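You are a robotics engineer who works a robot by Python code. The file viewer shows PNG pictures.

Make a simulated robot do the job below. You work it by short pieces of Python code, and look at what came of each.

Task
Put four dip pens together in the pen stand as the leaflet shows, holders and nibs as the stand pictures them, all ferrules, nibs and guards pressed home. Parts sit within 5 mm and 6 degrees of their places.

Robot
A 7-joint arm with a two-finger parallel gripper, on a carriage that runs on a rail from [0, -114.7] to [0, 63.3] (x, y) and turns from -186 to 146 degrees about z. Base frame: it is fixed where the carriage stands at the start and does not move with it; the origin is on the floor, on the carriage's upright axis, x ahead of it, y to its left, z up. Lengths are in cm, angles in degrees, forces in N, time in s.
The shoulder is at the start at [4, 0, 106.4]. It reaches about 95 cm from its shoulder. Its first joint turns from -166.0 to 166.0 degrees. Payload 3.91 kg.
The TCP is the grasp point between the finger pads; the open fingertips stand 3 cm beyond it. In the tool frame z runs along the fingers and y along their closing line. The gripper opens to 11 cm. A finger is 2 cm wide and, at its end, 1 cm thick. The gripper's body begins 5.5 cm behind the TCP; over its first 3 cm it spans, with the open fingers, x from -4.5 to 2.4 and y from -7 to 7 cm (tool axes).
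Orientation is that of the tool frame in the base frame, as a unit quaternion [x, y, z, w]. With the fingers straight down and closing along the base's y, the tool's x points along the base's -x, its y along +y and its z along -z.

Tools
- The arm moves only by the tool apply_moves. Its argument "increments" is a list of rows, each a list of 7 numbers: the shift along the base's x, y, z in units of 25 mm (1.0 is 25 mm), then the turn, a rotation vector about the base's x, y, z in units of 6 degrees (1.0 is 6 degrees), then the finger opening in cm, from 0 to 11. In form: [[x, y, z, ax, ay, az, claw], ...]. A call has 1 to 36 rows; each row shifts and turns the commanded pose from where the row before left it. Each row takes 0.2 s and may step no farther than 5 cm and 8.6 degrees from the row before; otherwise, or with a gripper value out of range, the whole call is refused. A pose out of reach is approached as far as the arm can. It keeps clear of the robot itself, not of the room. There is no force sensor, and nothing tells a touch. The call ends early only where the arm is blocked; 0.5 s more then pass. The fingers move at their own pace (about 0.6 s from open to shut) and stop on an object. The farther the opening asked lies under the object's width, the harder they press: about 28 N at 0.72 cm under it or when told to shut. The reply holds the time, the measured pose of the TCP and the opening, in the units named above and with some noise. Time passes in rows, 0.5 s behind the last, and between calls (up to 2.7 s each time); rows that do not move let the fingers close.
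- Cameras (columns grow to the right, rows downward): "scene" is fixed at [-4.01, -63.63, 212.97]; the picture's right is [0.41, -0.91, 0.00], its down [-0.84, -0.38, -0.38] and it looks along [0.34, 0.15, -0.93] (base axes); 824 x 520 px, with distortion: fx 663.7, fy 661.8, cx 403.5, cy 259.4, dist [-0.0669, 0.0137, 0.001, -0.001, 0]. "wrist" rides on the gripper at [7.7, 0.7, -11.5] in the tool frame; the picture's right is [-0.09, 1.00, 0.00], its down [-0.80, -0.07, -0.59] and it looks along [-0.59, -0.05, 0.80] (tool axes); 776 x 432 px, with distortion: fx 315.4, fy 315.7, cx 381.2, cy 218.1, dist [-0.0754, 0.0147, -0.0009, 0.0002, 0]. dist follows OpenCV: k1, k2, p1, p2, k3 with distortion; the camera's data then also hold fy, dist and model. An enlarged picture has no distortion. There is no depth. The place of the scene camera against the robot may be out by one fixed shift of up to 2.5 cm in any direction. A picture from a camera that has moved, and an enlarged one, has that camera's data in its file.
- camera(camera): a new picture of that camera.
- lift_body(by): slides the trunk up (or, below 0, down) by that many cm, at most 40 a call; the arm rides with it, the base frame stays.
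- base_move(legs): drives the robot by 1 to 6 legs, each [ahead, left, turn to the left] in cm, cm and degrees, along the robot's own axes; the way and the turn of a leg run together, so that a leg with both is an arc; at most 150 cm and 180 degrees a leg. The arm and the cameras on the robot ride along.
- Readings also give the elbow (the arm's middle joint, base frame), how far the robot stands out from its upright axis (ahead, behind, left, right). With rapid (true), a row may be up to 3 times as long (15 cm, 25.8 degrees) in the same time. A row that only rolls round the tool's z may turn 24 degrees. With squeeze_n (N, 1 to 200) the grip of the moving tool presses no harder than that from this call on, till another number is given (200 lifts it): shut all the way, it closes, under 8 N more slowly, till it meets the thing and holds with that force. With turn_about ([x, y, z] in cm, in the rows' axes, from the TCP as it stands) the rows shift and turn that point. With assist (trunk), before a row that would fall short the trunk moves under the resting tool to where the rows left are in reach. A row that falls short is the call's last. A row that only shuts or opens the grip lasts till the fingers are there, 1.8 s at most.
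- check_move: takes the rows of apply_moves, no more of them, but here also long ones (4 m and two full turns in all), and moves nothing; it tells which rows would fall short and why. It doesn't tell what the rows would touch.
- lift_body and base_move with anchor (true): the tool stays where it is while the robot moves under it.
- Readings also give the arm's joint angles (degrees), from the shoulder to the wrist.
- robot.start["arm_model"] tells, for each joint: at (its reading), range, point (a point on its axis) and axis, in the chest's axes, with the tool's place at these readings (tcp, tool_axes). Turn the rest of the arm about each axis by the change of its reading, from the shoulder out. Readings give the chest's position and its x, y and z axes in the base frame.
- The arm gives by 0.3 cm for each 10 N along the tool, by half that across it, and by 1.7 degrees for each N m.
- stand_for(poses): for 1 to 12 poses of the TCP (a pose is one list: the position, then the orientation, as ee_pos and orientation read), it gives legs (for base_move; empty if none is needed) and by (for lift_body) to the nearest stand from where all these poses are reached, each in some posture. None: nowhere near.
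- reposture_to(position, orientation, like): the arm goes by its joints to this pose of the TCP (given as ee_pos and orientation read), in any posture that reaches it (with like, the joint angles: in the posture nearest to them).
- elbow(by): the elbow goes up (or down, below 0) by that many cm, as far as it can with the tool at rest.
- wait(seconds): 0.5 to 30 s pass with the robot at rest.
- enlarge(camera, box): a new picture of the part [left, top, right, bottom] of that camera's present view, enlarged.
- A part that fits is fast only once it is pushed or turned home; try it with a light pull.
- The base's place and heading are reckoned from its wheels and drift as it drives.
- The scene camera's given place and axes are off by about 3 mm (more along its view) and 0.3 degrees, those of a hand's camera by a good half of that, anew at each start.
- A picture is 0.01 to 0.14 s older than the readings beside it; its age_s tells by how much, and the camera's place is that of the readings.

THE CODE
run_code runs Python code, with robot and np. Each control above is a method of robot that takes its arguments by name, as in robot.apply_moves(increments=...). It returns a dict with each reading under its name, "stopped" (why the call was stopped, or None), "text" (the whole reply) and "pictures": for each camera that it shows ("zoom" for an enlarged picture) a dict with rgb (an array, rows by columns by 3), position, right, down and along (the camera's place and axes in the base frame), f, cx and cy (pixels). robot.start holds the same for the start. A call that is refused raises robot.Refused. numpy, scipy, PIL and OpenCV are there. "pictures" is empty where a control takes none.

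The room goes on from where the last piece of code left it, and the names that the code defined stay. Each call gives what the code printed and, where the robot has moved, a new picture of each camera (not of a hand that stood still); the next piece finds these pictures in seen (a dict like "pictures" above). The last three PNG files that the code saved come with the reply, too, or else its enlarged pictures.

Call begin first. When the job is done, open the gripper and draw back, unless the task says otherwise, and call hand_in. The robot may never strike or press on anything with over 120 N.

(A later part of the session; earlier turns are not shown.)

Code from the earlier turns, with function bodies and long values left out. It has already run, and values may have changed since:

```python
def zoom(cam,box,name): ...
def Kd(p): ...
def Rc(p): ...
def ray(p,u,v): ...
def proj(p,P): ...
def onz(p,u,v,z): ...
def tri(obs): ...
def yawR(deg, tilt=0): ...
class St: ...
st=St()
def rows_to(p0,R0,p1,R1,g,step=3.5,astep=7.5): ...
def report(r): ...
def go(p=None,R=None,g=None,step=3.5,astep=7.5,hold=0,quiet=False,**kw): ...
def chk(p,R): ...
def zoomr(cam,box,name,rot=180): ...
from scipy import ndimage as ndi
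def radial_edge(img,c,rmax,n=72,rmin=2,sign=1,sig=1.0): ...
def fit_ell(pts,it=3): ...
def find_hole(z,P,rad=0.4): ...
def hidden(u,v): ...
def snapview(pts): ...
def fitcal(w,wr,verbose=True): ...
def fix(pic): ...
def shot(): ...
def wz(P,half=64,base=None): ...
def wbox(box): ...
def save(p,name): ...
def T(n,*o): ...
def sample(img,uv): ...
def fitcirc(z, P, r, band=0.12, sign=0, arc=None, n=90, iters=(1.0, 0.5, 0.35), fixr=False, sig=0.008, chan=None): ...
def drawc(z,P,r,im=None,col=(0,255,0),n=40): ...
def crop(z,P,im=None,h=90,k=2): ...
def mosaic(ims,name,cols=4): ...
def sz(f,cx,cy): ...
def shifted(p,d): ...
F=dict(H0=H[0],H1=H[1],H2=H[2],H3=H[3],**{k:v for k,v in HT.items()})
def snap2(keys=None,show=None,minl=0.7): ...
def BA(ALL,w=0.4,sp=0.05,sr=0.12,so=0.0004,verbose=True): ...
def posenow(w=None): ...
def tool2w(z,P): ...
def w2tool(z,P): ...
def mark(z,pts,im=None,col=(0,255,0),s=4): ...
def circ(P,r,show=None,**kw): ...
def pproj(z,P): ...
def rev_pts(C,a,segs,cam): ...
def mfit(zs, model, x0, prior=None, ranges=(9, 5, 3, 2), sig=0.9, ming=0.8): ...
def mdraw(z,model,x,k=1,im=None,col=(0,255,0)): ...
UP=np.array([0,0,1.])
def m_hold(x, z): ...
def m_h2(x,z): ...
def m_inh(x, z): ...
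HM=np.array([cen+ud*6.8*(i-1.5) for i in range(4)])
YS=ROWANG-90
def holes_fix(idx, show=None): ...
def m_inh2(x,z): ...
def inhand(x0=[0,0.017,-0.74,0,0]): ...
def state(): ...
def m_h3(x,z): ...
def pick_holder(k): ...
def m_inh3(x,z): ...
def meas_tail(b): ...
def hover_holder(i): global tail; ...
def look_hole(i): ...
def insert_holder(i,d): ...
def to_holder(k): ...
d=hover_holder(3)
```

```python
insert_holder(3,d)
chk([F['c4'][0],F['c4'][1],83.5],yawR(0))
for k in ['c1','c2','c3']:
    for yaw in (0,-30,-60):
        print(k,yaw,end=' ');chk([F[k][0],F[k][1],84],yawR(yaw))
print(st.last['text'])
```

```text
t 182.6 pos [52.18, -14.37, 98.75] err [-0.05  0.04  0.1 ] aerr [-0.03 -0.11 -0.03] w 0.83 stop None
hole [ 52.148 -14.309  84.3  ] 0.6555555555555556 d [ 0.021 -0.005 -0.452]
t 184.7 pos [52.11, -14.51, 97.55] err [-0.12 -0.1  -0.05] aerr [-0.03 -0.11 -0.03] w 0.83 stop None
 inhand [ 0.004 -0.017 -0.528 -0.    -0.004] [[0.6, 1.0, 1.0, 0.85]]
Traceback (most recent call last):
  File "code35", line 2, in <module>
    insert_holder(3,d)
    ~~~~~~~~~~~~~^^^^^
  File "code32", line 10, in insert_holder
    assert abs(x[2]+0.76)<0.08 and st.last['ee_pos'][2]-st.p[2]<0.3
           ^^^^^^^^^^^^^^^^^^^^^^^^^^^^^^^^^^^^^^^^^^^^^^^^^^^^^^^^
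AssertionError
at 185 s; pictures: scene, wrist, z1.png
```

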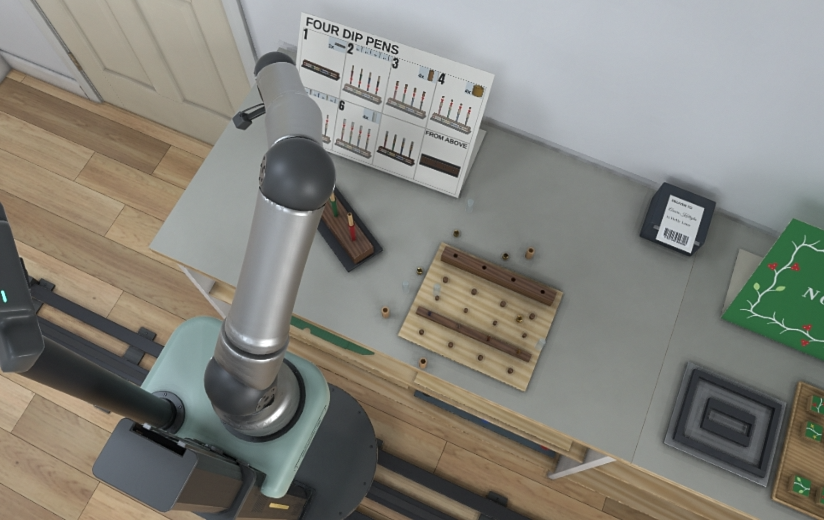

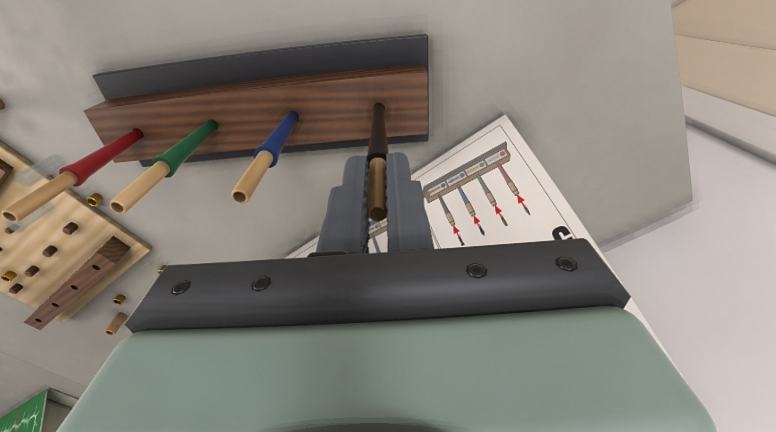

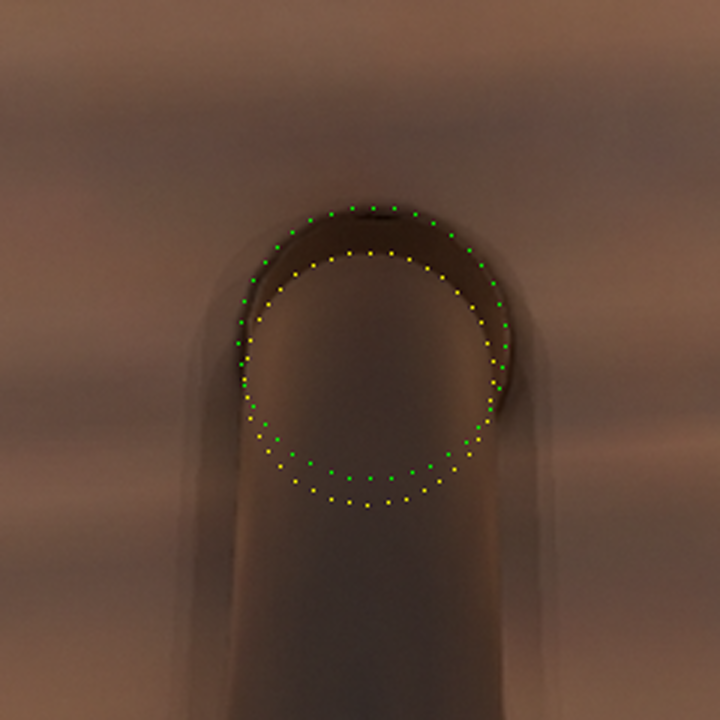

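```python
x=inhand([0.11,0.017,-0.7,0,0])
save(crop(wz(HM[3],half=48),HM[3],None,120,3),'z2.png')
print(st.p,st.last['ee_pos'])
```

```text
inhand [ 0.117  0.02  -0.781 -0.001 -0.001] [[0.75, 1.0, 0.93, 0.85]]
[ 52.235 -14.414  97.598] [52.11, -14.51, 97.55]
at 185 s; pictures: z2.png
```

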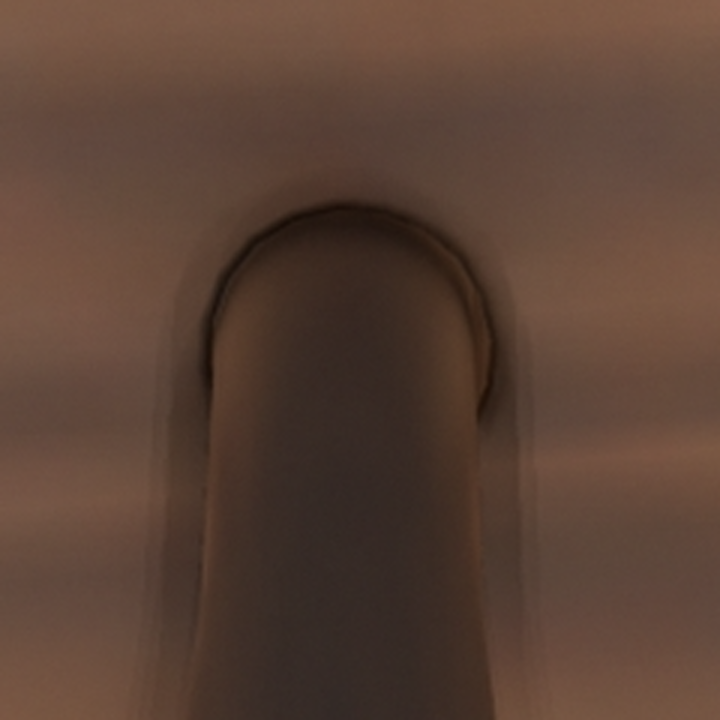

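```python
z0=st.p[2]+0.6;i=3
go([st.p[0],st.p[1],z0-2.5],step=0.3,quiet=True)
go([st.p[0],st.p[1],z0-2.92],step=0.1,hold=2)
go(g=1.5,hold=2,quiet=True);go(g=3.5,hold=1,quiet=True)
go(st.p+[0,0,6],step=2,hold=3)
b=shot()
for i in range(1,4):
    z=wz(HM[i]+[0,0,7],half=100,base=b)
    x,q=mfit(z,m_h3,[*(HM[i]+[0,0,11.8]),0,0],prior=np.array([1,1,.1,.005,.005]),ranges=(14,9,5,3,2));print(x,q,x[:3]-HM[i])
save(mdraw(z,m_h3,x),'z3.png')
go([st.p[0],st.p[1],104],quiet=True)
chk([F['c4'][0],F['c4'][1],83.5],yawR(0))
for k in ['c1','c2','c3']:
    for yaw in (0,-30):
        print(k,yaw,end=' ');chk([F[k][0],F[k][1],84],yawR(yaw))
print(st.last['text'])
```

```text
t 187.9 pos [52.12, -14.3, 95.43] err [-0.11  0.11  0.15] aerr [ 0.08 -0.14 -0.03] w 0.83 stop None
t 191.0 pos [52.24, -14.35, 101.33] err [0.01 0.06 0.05] aerr [ 0.08 -0.14 -0.03] w 3.53 stop None
[ 45.381 -26.046  96.114   0.002  -0.005] [[1.0, 0.97, 1.0, 0.9, 0.88]] [ 0.087  0.06  11.814]
[ 48.785 -20.181  96.15    0.001  -0.003] [[1.0, 1.0, 1.0, 0.77, 1.0]] [ 0.054  0.058 11.85 ]
[ 52.255 -14.367  96.121   0.003  -0.003] [[1.0, 1.0, 1.0, 0.7, 0.7]] [ 0.088  0.004 11.821]
every row is in reach
c1 0 would fall short: row 1 (row 1: joint 4 at its end (1 is at the shoulder); short by 3.0 cm and 3.0 degrees; the last pose is in reach with the trunk moved by -15.0 cm; with assist the robot looks for a place from which the rows are in reach)
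c1 -30 would fall short: row 1 (row 1: joint 4 at its end (1 is at the shoulder); short by 3.0 cm and 0.0 degrees; the last pose is in reach with the trunk moved by -15.0 cm; with assist the robot looks for a place from which the rows are in reach)
c2 0 every row is in reach
c2 -30 every row is in reach
c3 0 every row is in reach
c3 -30 every row is in reach
clock: 191.7
ee_pos: [52.19, -14.31, 104.06]
orientation: [0.262, 0.965, 0.001, 0.001]
gripper_width: 3.53
joint angles: [14.3, 29.9, 46.3, 97.9, -24.0, 62.5, 69.9]
elbow: [25.3, -34.53, 138.14]
joints allow a turn about the tool's z of: [120.0, -270.0]
trunk travel left (down, up): [-50.9, 8.1]
robot x, y, heading: [0.22, -31.94, 0.1]
stands out: [57.8, 20.9, 116.2, 103.8]
chest position: [0.09, -31.87, 106.32]
chest axes: [[1.0, 0.0, -0.0002], [0.0, 1.0, 0.0], [0.0002, 0.0, 1.0]]
at 192 s; pictures: scene, wrist, z3.png
```

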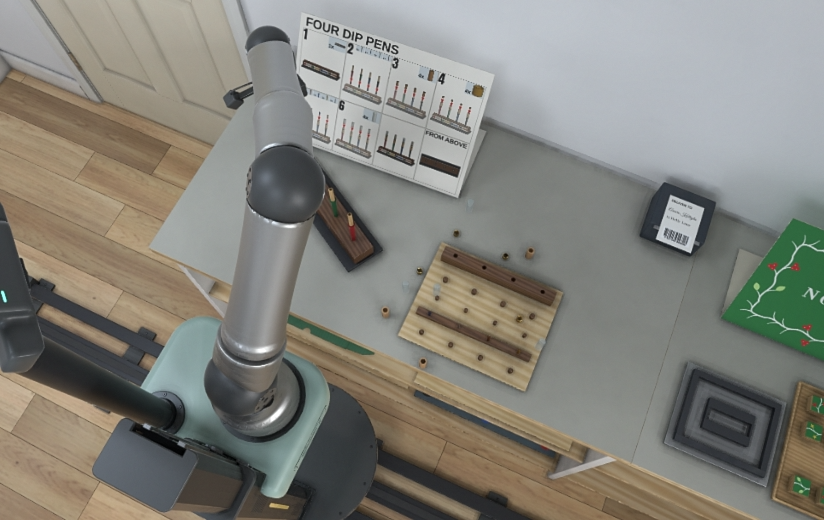

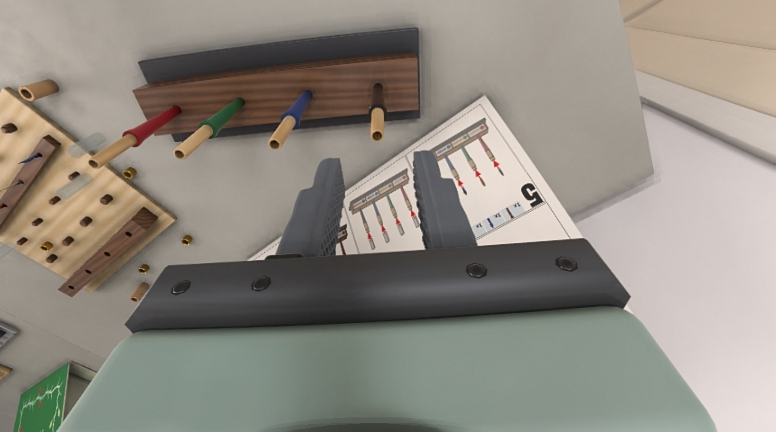

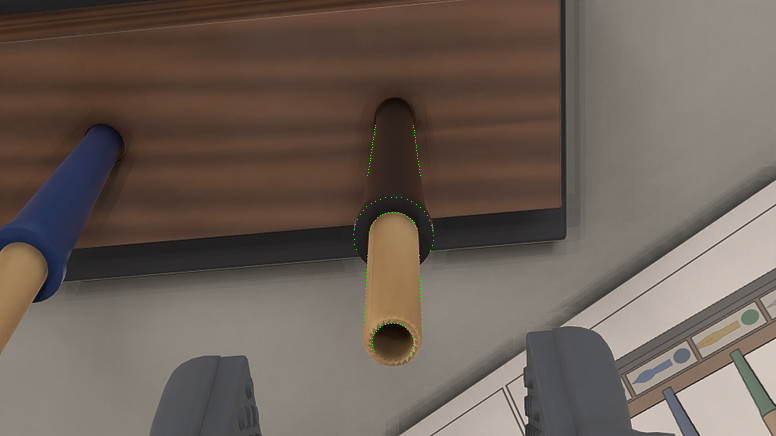

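```python
go([F['c4'][0],F['c4'][1],104],yawR(0),g=4,quiet=True)
go([F['c4'][0],F['c4'][1],93],hold=3)
za=wz(F['c4']-[0,0,1.2],half=56)
go([F['c4'][0],F['c4'][1],87.5],hold=3)
zb=wz(F['c4']-[0,0,1.2],half=64)
def m_tube(x,z):
    X,Y,Z,ri,ro,h=x[:6]
    return x[:3],UP,[('arc',0,ri,0,350,36),('arc',0,ro,-80,80,20),('side',-0.2,-h+0.2,ro,ro,14),('arc',-h,ro,115,245,20)]
for z in (za,zb):
    x,q=mfit(z,m_tube,[*F['c4'],0.49,0.75,3.2],prior=np.array([1,1,.001,1,1,1]),ranges=(14,9,5,3,2));print(x,q,w2tool(z,x[:3]))
save(mdraw(zb,m_tube,x,2),'z1.png')
```

```text
t 196.7 pos [55.61, -67.11, 93.17] err [0.04 0.01 0.17] aerr [ 0.11 -0.23  0.23] w 4.0 stop None
t 197.8 pos [55.41, -67.03, 87.61] err [-0.16  0.09  0.11] aerr [ 0.11 -0.23  0.23] w 4.0 stop None
[ 55.474 -67.065  83.111   0.489   0.749   3.255] [[1.0, 0.6, 1.0, 0.85]] [0.14  0.04  9.983]
[ 55.611 -67.105  83.111   0.444   0.714   3.2  ] [[0.03, 0.2, 0.0, 0.0]] [-0.119 -0.038  4.45 ]
at 198 s; pictures: scene, wrist, z1.png
```

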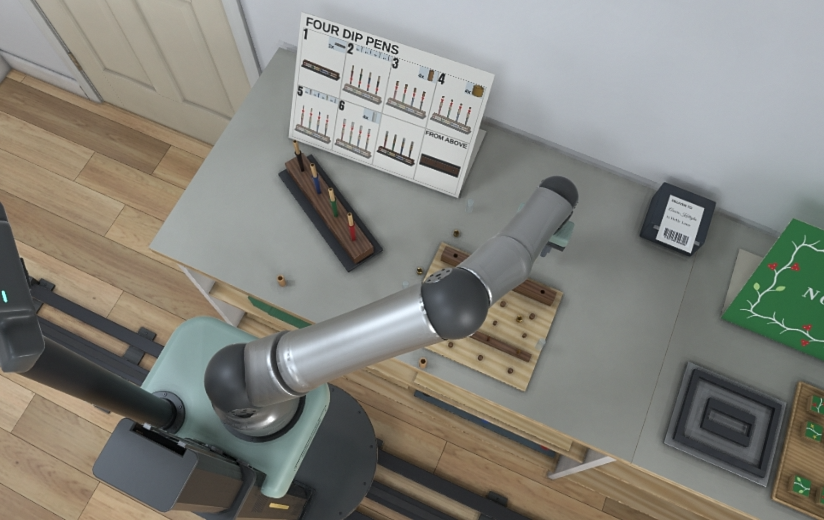

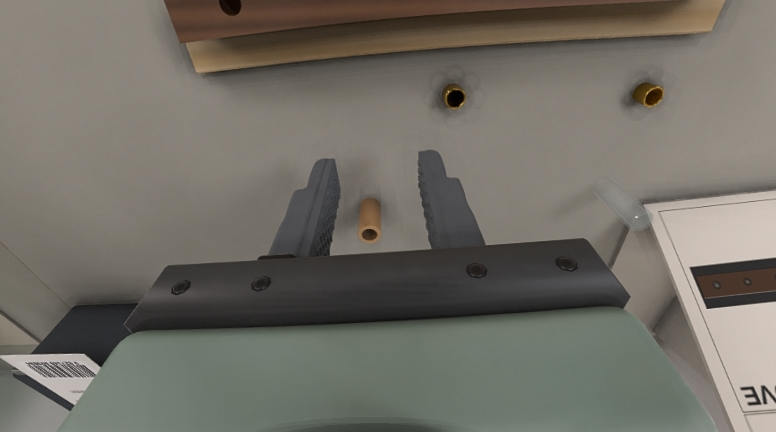

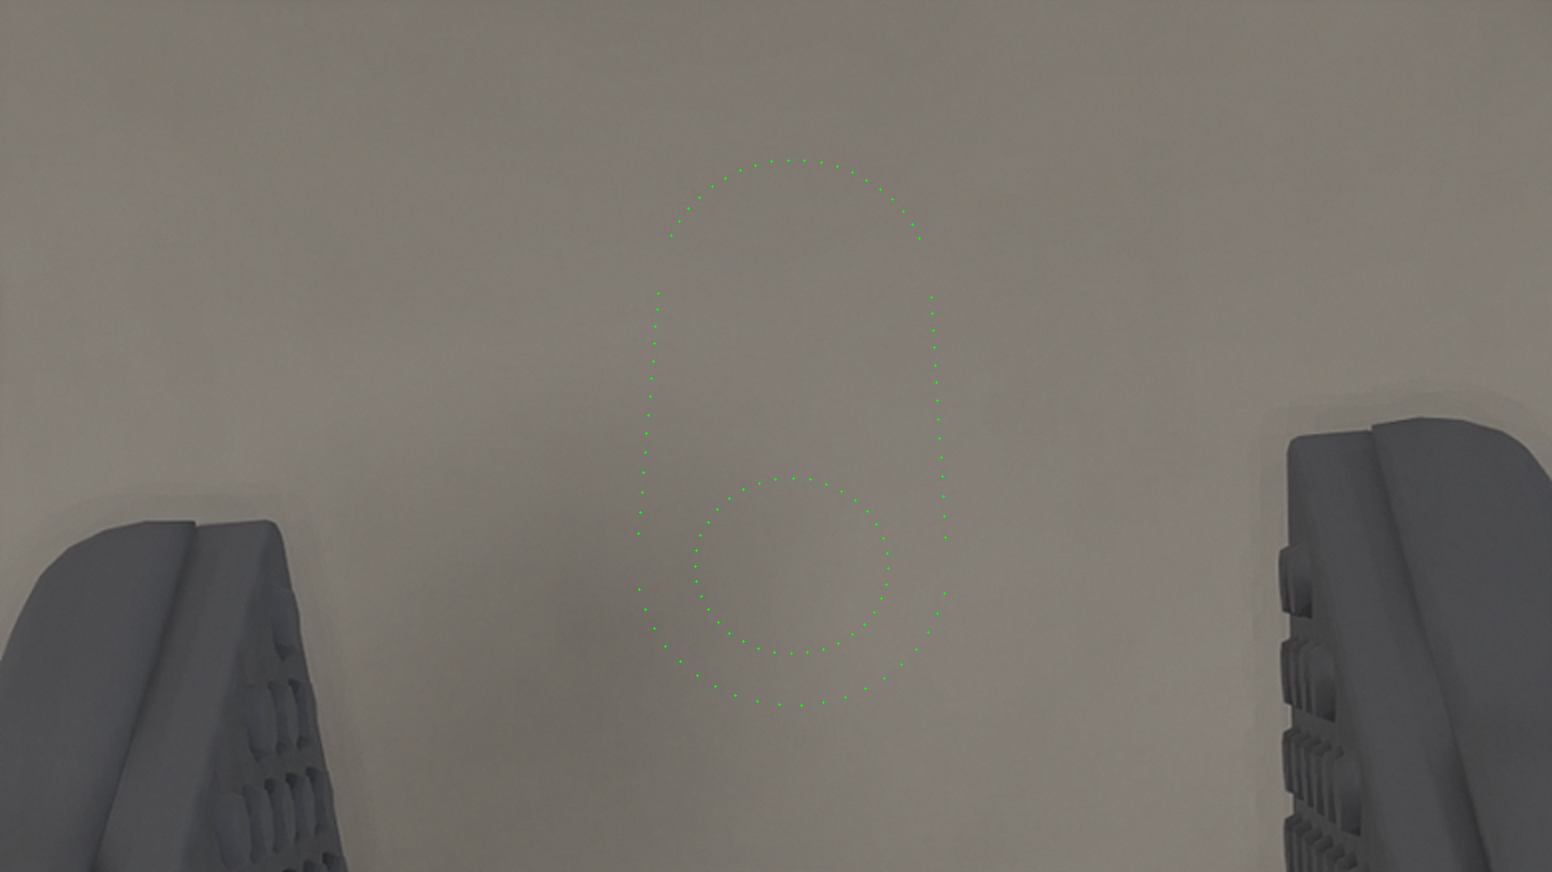

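```python
b=shot()
print('cork top',onz(b,370,234,83.11),'f3',onz(b,454,97,80.84),F['f3'],'f2',onz(b,653,97,80.84),F['f2'])
print(st.last['text'])
save(za,'z1.png')
z=wbox([300,170,440,248]);save(z,'z2.png')
r=robot.enlarge(camera='scene',box=[440,170,620,300]);save(r['pictures']['zoom'],'z3.png')
```

```text
cork top [ 60.701 -68.033  83.11 ] f3 [ 53.066 -62.551  80.84 ] [ 53.191 -62.589  80.834] f2 [ 53.753 -50.741  80.84 ] [ 53.787 -50.849  80.837]
clock: 197.8
ee_pos: [55.41, -67.03, 87.61]
orientation: [-0.002, 1.0, 0.001, 0.002]
gripper_width: 4.0
joint angles: [57.7, 57.5, 40.1, 78.0, -39.3, 58.5, -10.5]
elbow: [24.12, -58.85, 124.43]
joints allow a turn about the tool's z of: [240.0, -170.0]
trunk travel left (down, up): [-50.9, 8.1]
robot x, y, heading: [0.21, -31.94, 0.1]
stands out: [60.3, 20.9, 116.2, 103.8]
chest position: [-0.01, -31.88, 106.46]
chest axes: [[1.0, 0.0, 0.0], [0.0, 1.0, 0.0], [0.0, 0.0, 1.0]]
at 198 s; pictures: z1.png, z2.png, z3.png
```

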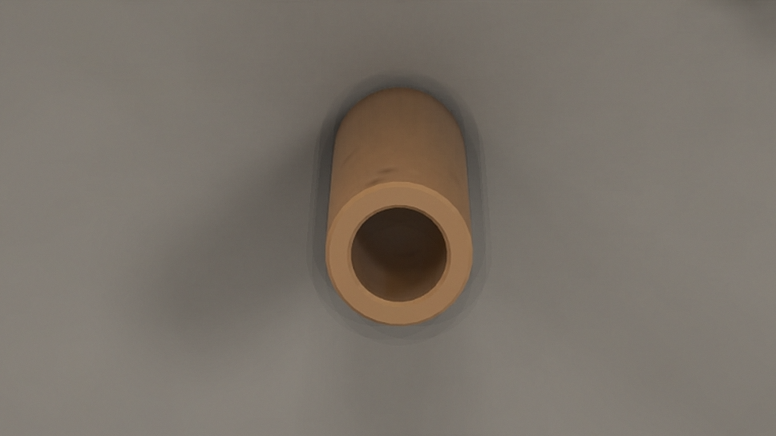

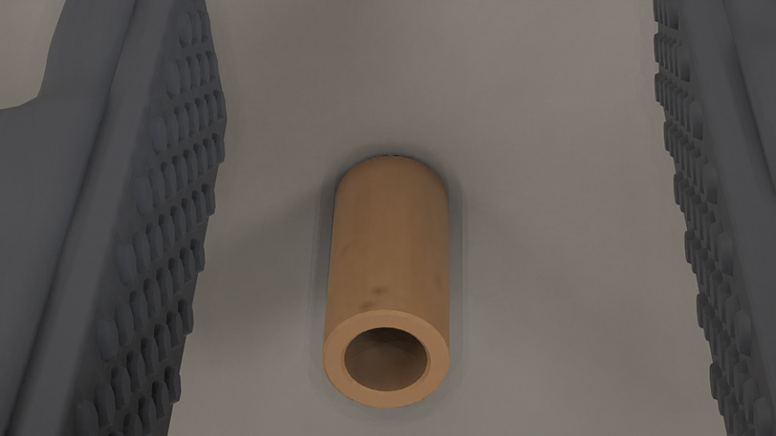

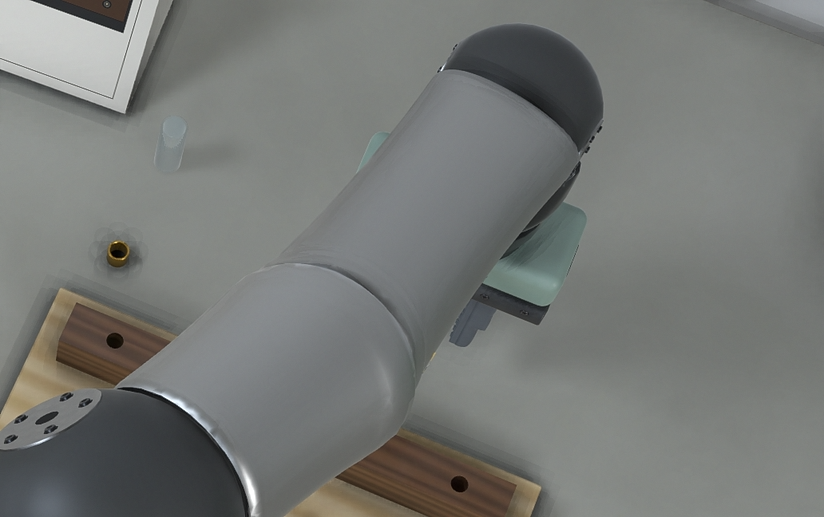

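```python
F['c4']=np.array([60.75,-68.05,83.11])
go([F['c4'][0],F['c4'][1],88.5],step=2,hold=3)
zb=wz(F['c4']-[0,0,1.2],half=64)
x,q=mfit(zb,m_tube,[*F['c4'],0.49,0.75,3.25],prior=np.array([1,1,.001,1,1,1]),ranges=(20,14,9,5,3,2));print(x,q,w2tool(zb,x[:3]))
save(mdraw(zb,m_tube,x,2),'z1.png')
```

```text
t 199.1 pos [60.56, -67.72, 88.64] err [-0.19  0.33  0.14] aerr [ 0.11 -0.23  0.23] w 4.0 stop None
[ 60.893 -68.126  83.11    0.574   0.619   3.241] [[0.17, 0.4, 0.14, 0.0]] [-0.235 -0.264  5.467]
at 199 s; pictures: scene, wrist, z1.png
```

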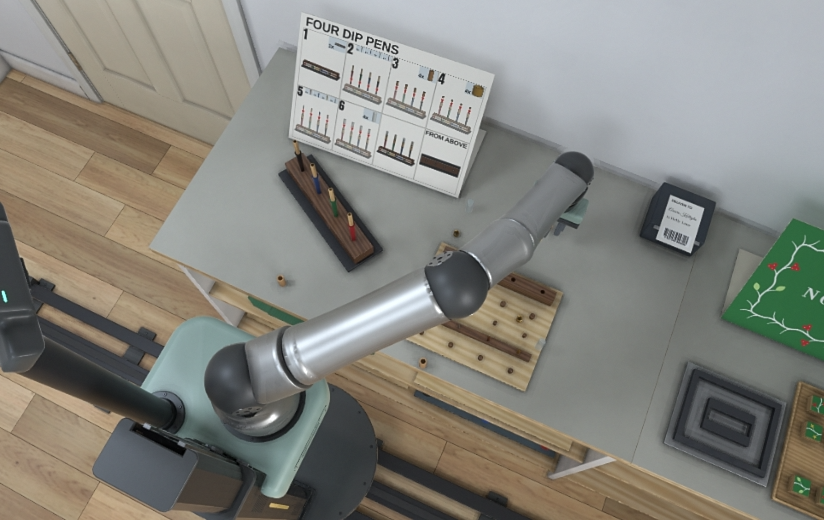

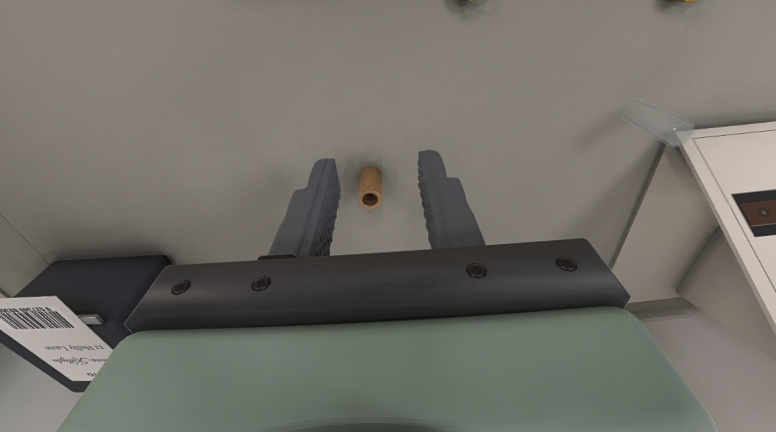

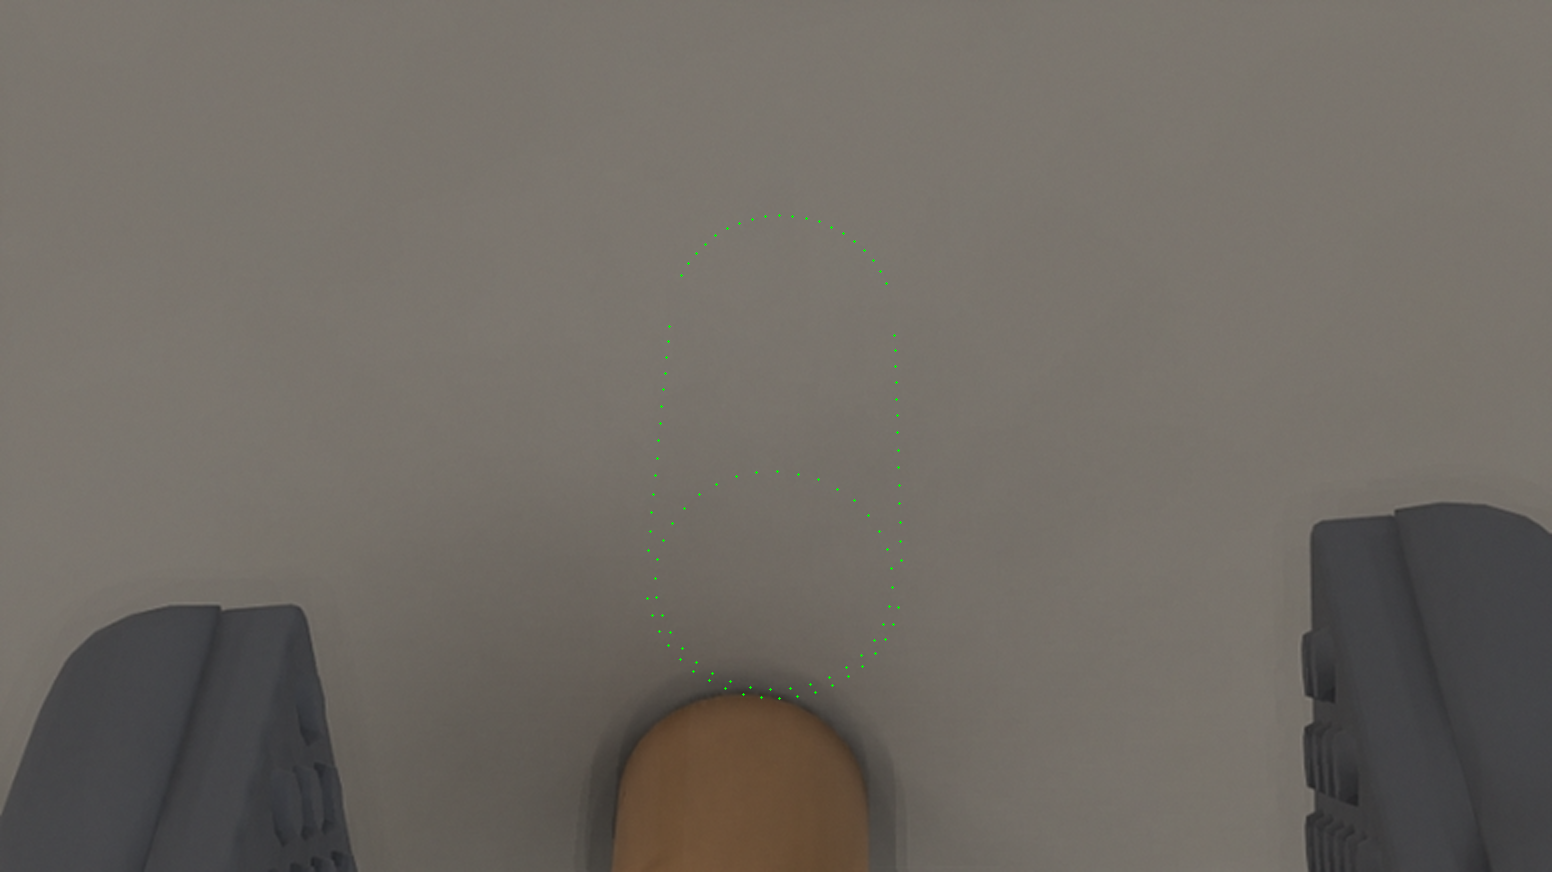

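```python
def find_cork(P,half=100):
    b=shot();z=wz(P-[0,0,1.2],half=half,base=b)
    im=z['rgb'].astype(float);m=(im[...,0]-im[...,2]>30)&(im[...,0]>im[...,1]*1.15)
    m=ndi.binary_fill_holes(ndi.binary_opening(m,iterations=2));L,n=ndi.label(m)
    u,v=pproj(z,P-[0,0,1.6])[0];s=z['f']/np.linalg.norm(P-z['position']);best=None
    for j in range(1,n+1):
        yy,xx=np.nonzero(L==j);a=len(xx)/s/s
        if 1.2<a<8:
            dd=np.hypot(xx.mean()-u,yy.mean()-v)
            if best is None or dd<best[0]: best=(dd,xx.mean(),yy.mean())
    Q=onz(z,best[1],best[2],P[2]-1.6)+[0,0,1.6]
    z=wz(Q-[0,0,1.4],half=64,base=b)
    x,q=mfit(z,m_tube,[*Q,0.49,0.75,3.25],prior=np.array([1,1,.001,.01,.01,.1]),ranges=(14,9,5,3,2));print('cork',x,q,'tool',w2tool(z,x[:3]))
    return x[:3],q[0],z,x
for i in range(3):
    P,q,z,x=find_cork(F['c4']+[2.5,0,0]);r=robot.wait(seconds=1);st.last=r
save(mdraw(z,m_tube,x),'z1.png')
```

```text
cork [ 63.867 -68.642  83.11    0.488   0.748   3.215] [[1.0, 0.8, 1.0, 0.85]] tool [-3.208 -0.786  5.473]
cork [ 63.869 -68.626  83.11    0.487   0.747   3.216] [[1.0, 0.8, 1.0, 0.95]] tool [-3.215 -0.765  5.479]
cork [ 63.87  -68.626  83.11    0.488   0.748   3.301] [[1.0, 0.75, 1.0, 0.65]] tool [-3.217 -0.765  5.479]
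at 202 s; pictures: scene, wrist, z1.png
```

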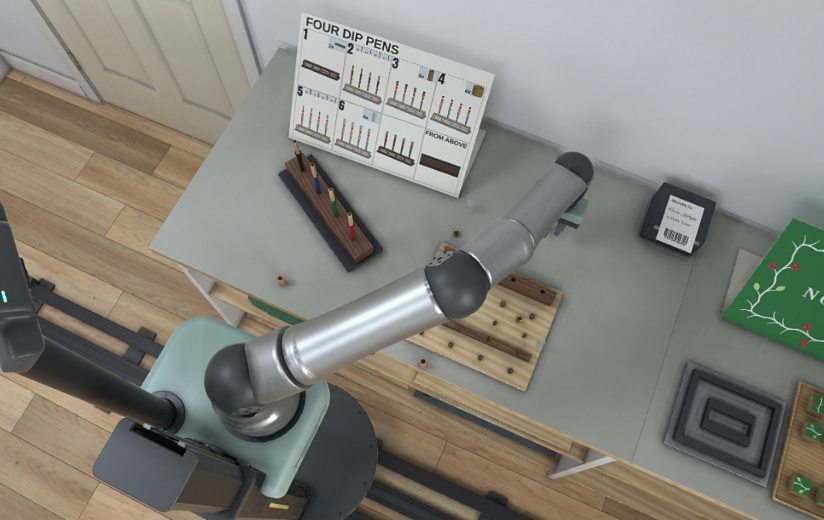

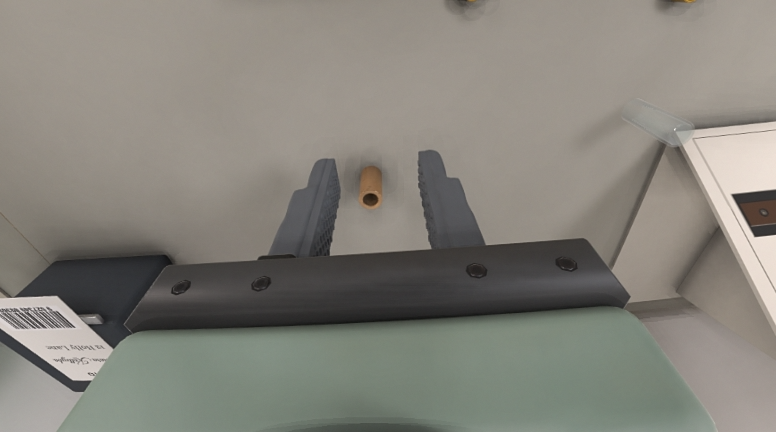

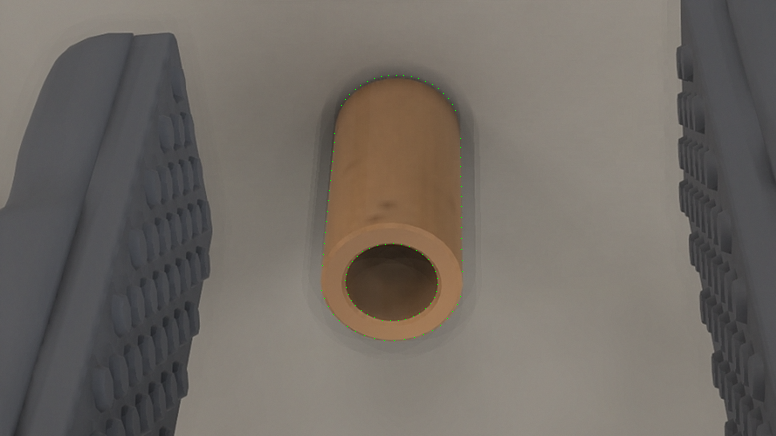

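```python
F['c4']=P.copy()
chk([P[0],P[1],84.1],yawR(0));chk([P[0],P[1],92],yawR(0))
def centre_on(P,zz,tol=0.0):
    d=P-tool2w(z_,[0,0,w2tool(z_,P)[2]])
go([P[0],P[1],87.5],step=2,hold=3)
P,q,z,x=find_cork(F['c4']);assert min(q[:3])>0.6
d=P-tool2w(z,[0,0,w2tool(z,P)[2]]);print(d);assert np.hypot(*d[:2])<0.6
go([st.p[0]+d[0],st.p[1]+d[1],84.2],step=1,hold=3)
P,q,z,x=find_cork(P)
save(mdraw(z,m_tube,x),'z1.png')
```

```text
every row is in reach
every row is in reach
t 203.2 pos [63.98, -68.62, 87.65] err [0.11 0.01 0.15] aerr [ 0.11 -0.23  0.23] w 4.0 stop None
cork [ 64.034 -68.788  83.11    0.491   0.752   3.248] [[0.94, 0.8, 1.0, 0.9]] tool [-0.094 -0.171  4.473]
[ 0.094 -0.17   0.   ]
t 204.7 pos [63.87, -68.64, 84.29] err [-0.09  0.16  0.09] aerr [ 0.11 -0.23  0.23] w 4.0 stop None
cork [ 63.915 -68.742  83.11    0.49    0.749   3.239] [[0.86, 0.85, 0.89, 0.95]] tool [ 0.    -0.032  1.139]
at 205 s; pictures: scene, wrist, z1.png
```

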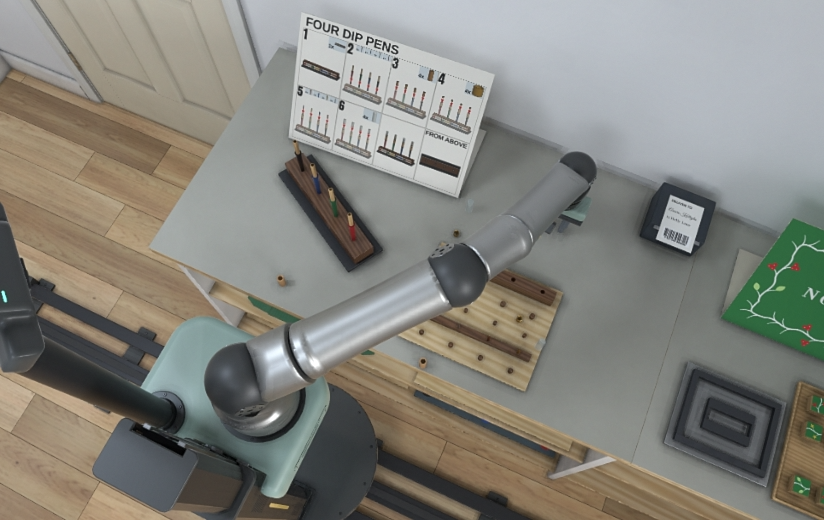

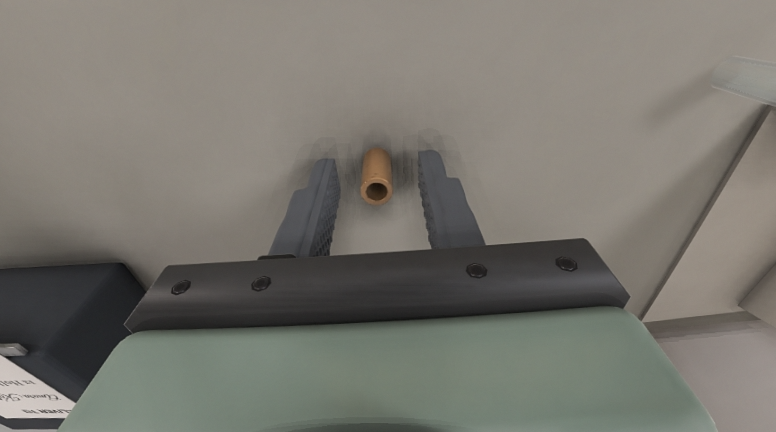

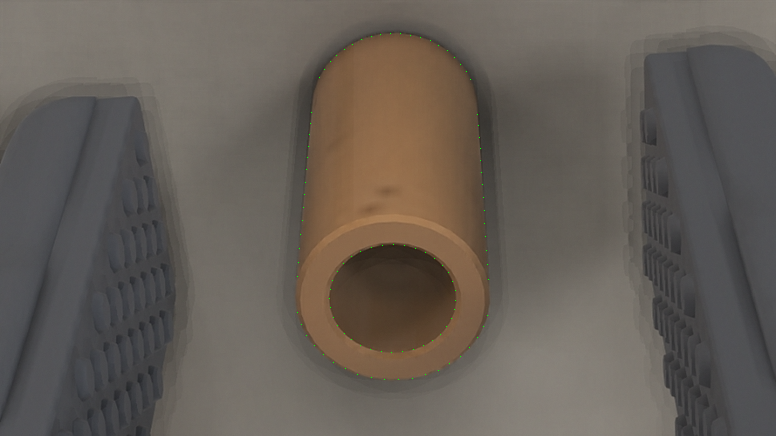

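```python
ZT=96.12
def m_cork_in(x,z):
    C=tool2w(z,x[:3]);a=z['tR'].apply(np.array([x[3],x[4],-1.]))
    return C,a,[('arc',0,0.49,0,350,36),('arc',0,.75,-55,55,14),('arc',-3.25,.75,125,235,20)]
def cork_inhand(z0,b=None):
    b=b or shot();z=wz(tool2w(b,[0,0,z0+1.4]),half=64,base=b)
    x,q=mfit(z,m_cork_in,[0,0,z0,0,0],prior=np.array([.1,1,.02,.01,.02]),ranges=(14,9,5,3,2))
    bot=x[:3]-3.25*np.array([x[3],x[4],-1]);print(' cork in hand',x,q,'bottom',bot);return x,bot,z
def m_ten(x,z,top=True,lo=-0.5):
    a=np.array([x[3],x[4],1.])
    S=[('side',lo,-3.4,.447,.447,20),('arc',-4.36,.447,110,250,20),('arc',-4.36,0.715,100,260,30),('side',-7.5,-11.0,0.532,0.43,20)]
    if top: S.append(('arc',0,0.31,70,290,30))
    return x[:3],a,S
def meas_holder(i,x0=None,top=True,lo=-0.5,b=None):
    b=b or shot();z=wz(HM[i]+[0,0,8],half=64,base=b)
    mm=lambda x,z:m_ten(x,z,top,lo)
    if x0 is None: x0=[*HM[i][:2],ZT,0,0];pr=np.array([1,1,.02,.004,.02])
    else: pr=np.array([1,1,.02,.0005,.002])
    x,q=mfit(z,mm,x0,prior=pr,ranges=(16,9,5,3,2));print(' holder',x,q)
    return x,q[0],z,mm
z0c=w2tool(z,P)[2]
go(g=2.0,hold=1,quiet=True);go(g=0,hold=6,squeeze_n=15)
xc,bot,z=cork_inhand(z0c)
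go(st.p+[0,0,2],step=1,quiet=True);go([st.p[0]-4,st.p[1]+2,104.5],quiet=True)
i=0
go([HM[i][0],HM[i][1],104.5],yawR(YS),hold=3)
b=shot();xc,bot,z=cork_inhand(z0c,b);save(mdraw(z,m_cork_in,xc),'z1.png')
xh,q,z,mm=meas_holder(i,b=b);save(mdraw(z,mm,xh),'z2.png')
d=xh[:3]-tool2w(b,bot);print(d)
```

```text
t 208.2 pos [63.87, -68.64, 84.3] err [-0.09  0.16  0.1 ] aerr [ 0.11 -0.23  0.23] w 1.37 stop None
 cork in hand [ 0.019  0.013  1.142  0.    -0.003] [[0.83, 1.0, 1.0]] bottom [0.018 0.024 4.392]
t 213.7 pos [41.61, -31.89, 104.58] err [-0.25  0.08  0.08] aerr [ 0.22 -0.06  0.34] w 1.36 stop None
 cork in hand [ 0.013  0.014  1.144 -0.001 -0.002] [[1.0, 1.0, 1.0]] bottom [0.017 0.022 4.394]
 holder [ 41.782 -31.964  96.124   0.003  -0.002] [[1.0, 1.0, 0.73, 1.0, 0.9]]
[ 0.061 -0.072 -4.026]
at 214 s; pictures: scene, wrist, z1.png, z2.png
```

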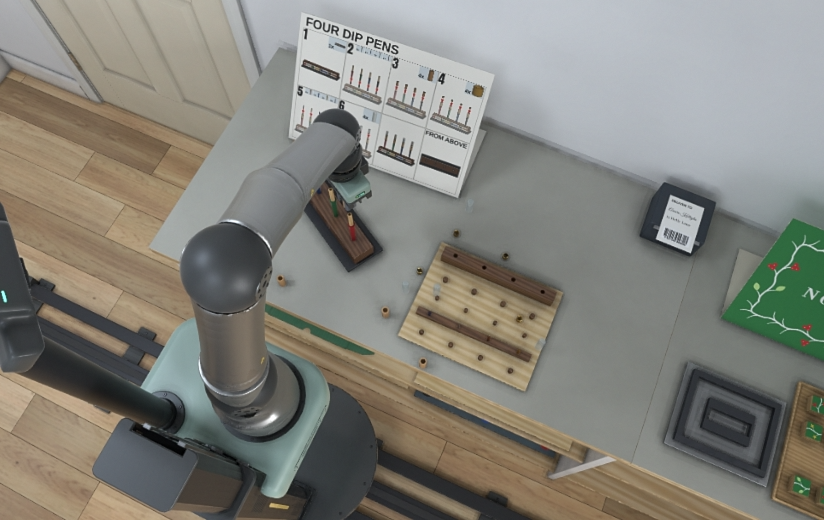

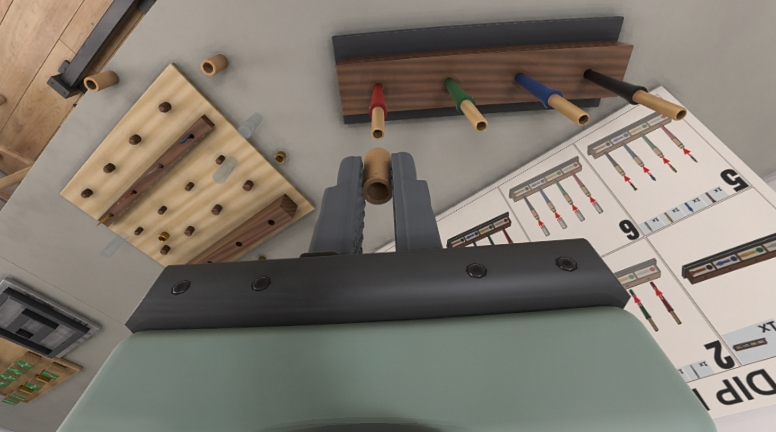

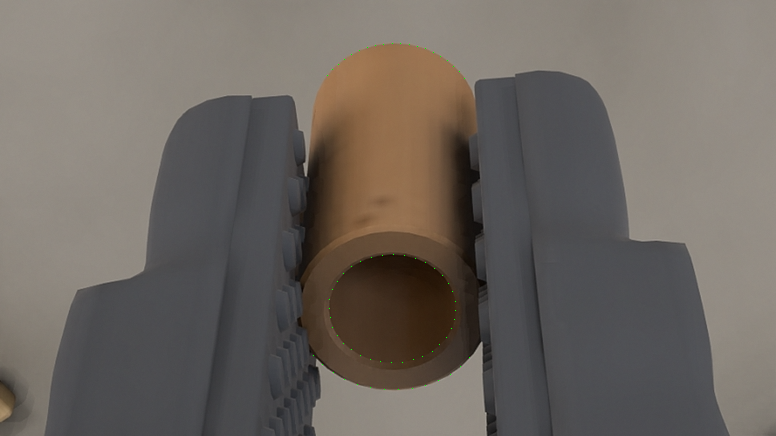

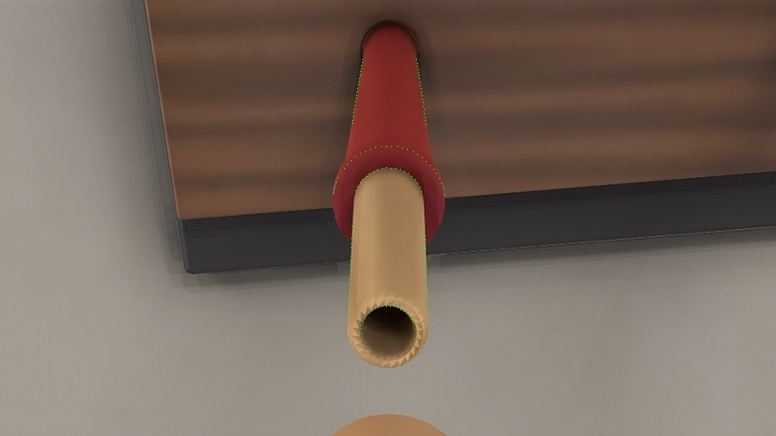

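```python
def servo(i,bot,xh,gap,tol=0.04,n=4,lo=-1.6,show='z1.png'):
    d=xh[:3]-tool2w(shot(),bot)
    go(st.p+[d[0],d[1],d[2]+gap],step=1,hold=3)
    for k in range(n):
        b=shot();xh,q,z,mm=meas_holder(i,xh,False,lo,b)
        assert min(q[:2])>0.5
        d=xh[:3]-tool2w(b,bot);print(' d',d)
        if np.hypot(*d[:2])<tol or k==n-1: break
        go(st.p+[0.8*d[0],0.8*d[1],0],hold=3,quiet=True)
    im=mdraw(z,mm,xh);save(im,show)
    return d,xh
d,xh=servo(0,bot,xh,0.4)
z0=st.p[2]+d[2]
go([st.p[0],st.p[1],z0-0.7],step=0.15,hold=2)
b=shot();xc,bot,z=cork_inhand(z0c,b);xh2,q,z,mm=meas_holder(i,xh,False,-2.6,b);print(xh2[:3]-tool2w(b,bot))
save(wz(tool2w(b,bot),half=80),'z2.png')
```

```text
t 215.2 pos [41.88, -31.94, 100.96] err [-0.04  0.11  0.09] aerr [ 0.11 -0.03  0.34] w 1.36 stop None
 holder [ 41.915 -31.965  96.132   0.003  -0.001] [[1.0, 1.0, 0.77, 1.0]]
 d [ 0.019 -0.009 -0.395]
t 217.3 pos [41.87, -32.04, 99.78] err [-0.05  0.01  0.  ] aerr [ 0.11 -0.03  0.34] w 1.36 stop None
 cork in hand [ 0.013  0.014  1.144 -0.002 -0.002] [[1.0, 1.0, 1.0]] bottom [0.018 0.02  4.394]
 holder [ 41.839 -31.975  96.139   0.003  -0.001] [[1.0, 1.0, 0.77, 1.0]]
[-0.049  0.036  0.753]
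at 217 s; pictures: scene, wrist, z1.png, z2.png
```

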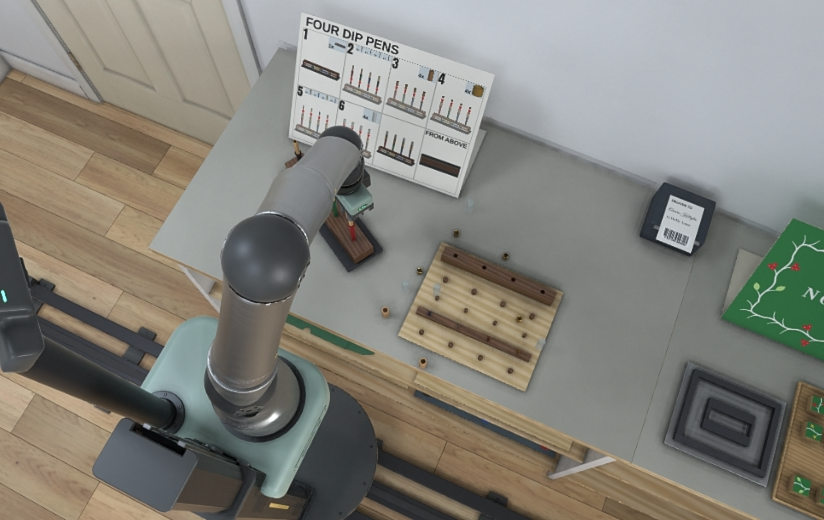

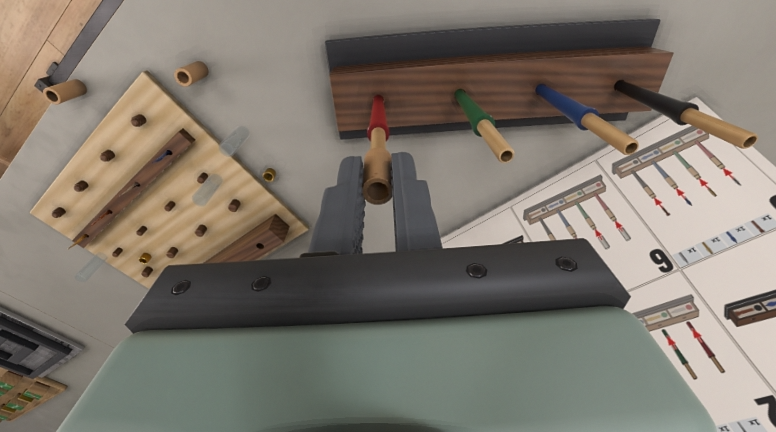

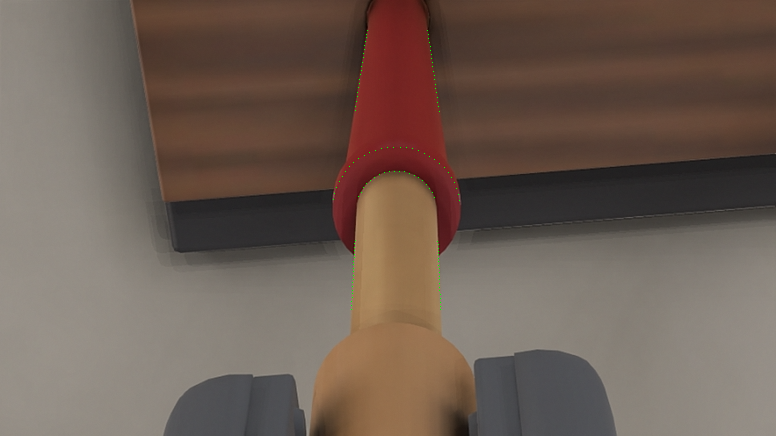

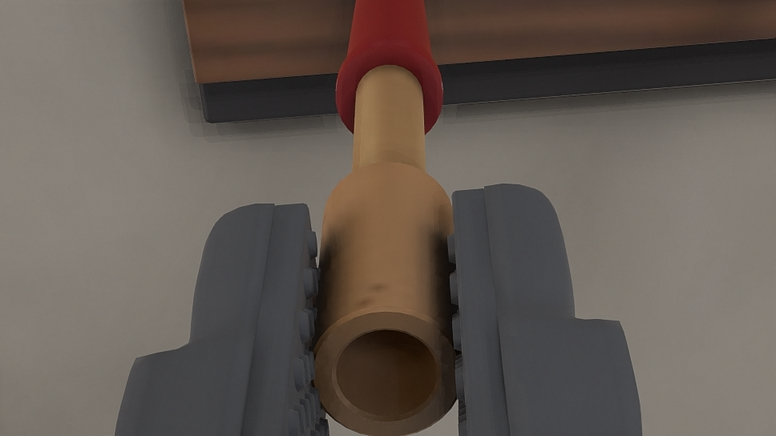

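```python
go([st.p[0]-0.03,st.p[1]+0.02,z0-4.0],step=0.35,quiet=True)
go([st.p[0],st.p[1],z0-4.42],step=0.1,hold=2)
save(wz(tool2w(shot(),bot-[0,0,2]),half=80),'z1.png')
go(g=2.2,hold=2,quiet=True);go(g=4,hold=1,quiet=True)
go(st.p+[0,0,4.5],step=1.5,hold=3)
def m_pen1(x,z):
    # holder top X,Y,Z, tilt, cork top depth below the holder top
    a=np.array([x[3],x[4],1.]);h=x[5]
    return x[:3],a,[('arc',0,0.31,70,290,30),('side',-0.2,-0.6,.447,.447,5),('arc',-h,0.49,120,240,14),('side',-h-0.2,-h-3.0,.75,.75,20),('arc',-h-3.25,0.75,115,245,20),('side',-9,-11.0,0.49,0.43,12)]
b=shot();z=wz(HM[0]+[0,0,8],half=80,base=b)
x,q=mfit(z,m_pen1,[*HM[0][:2],ZT,0,0,1.1],prior=np.array([1,1,.02,.004,.02,.3]),ranges=(14,9,5,3,2));print(x,q)
save(mdraw(z,m_pen1,x,2),'z2.png')
```

```text
t 221.2 pos [41.85, -31.96, 96.18] err [-0.04  0.07  0.12] aerr [ 0.22 -0.06  0.34] w 1.36 stop None
t 224.3 pos [41.81, -32.03, 100.58] err [-0.08 -0.    0.02] aerr [ 0.22 -0.06  0.34] w 4.07 stop None
[ 41.88  -31.952  96.109  -0.006   0.007   1.15 ] [[1.0, 1.0, 0.79, 1.0, 0.9, 0.5]]
at 224 s; pictures: scene, wrist, z1.png, z2.png
```

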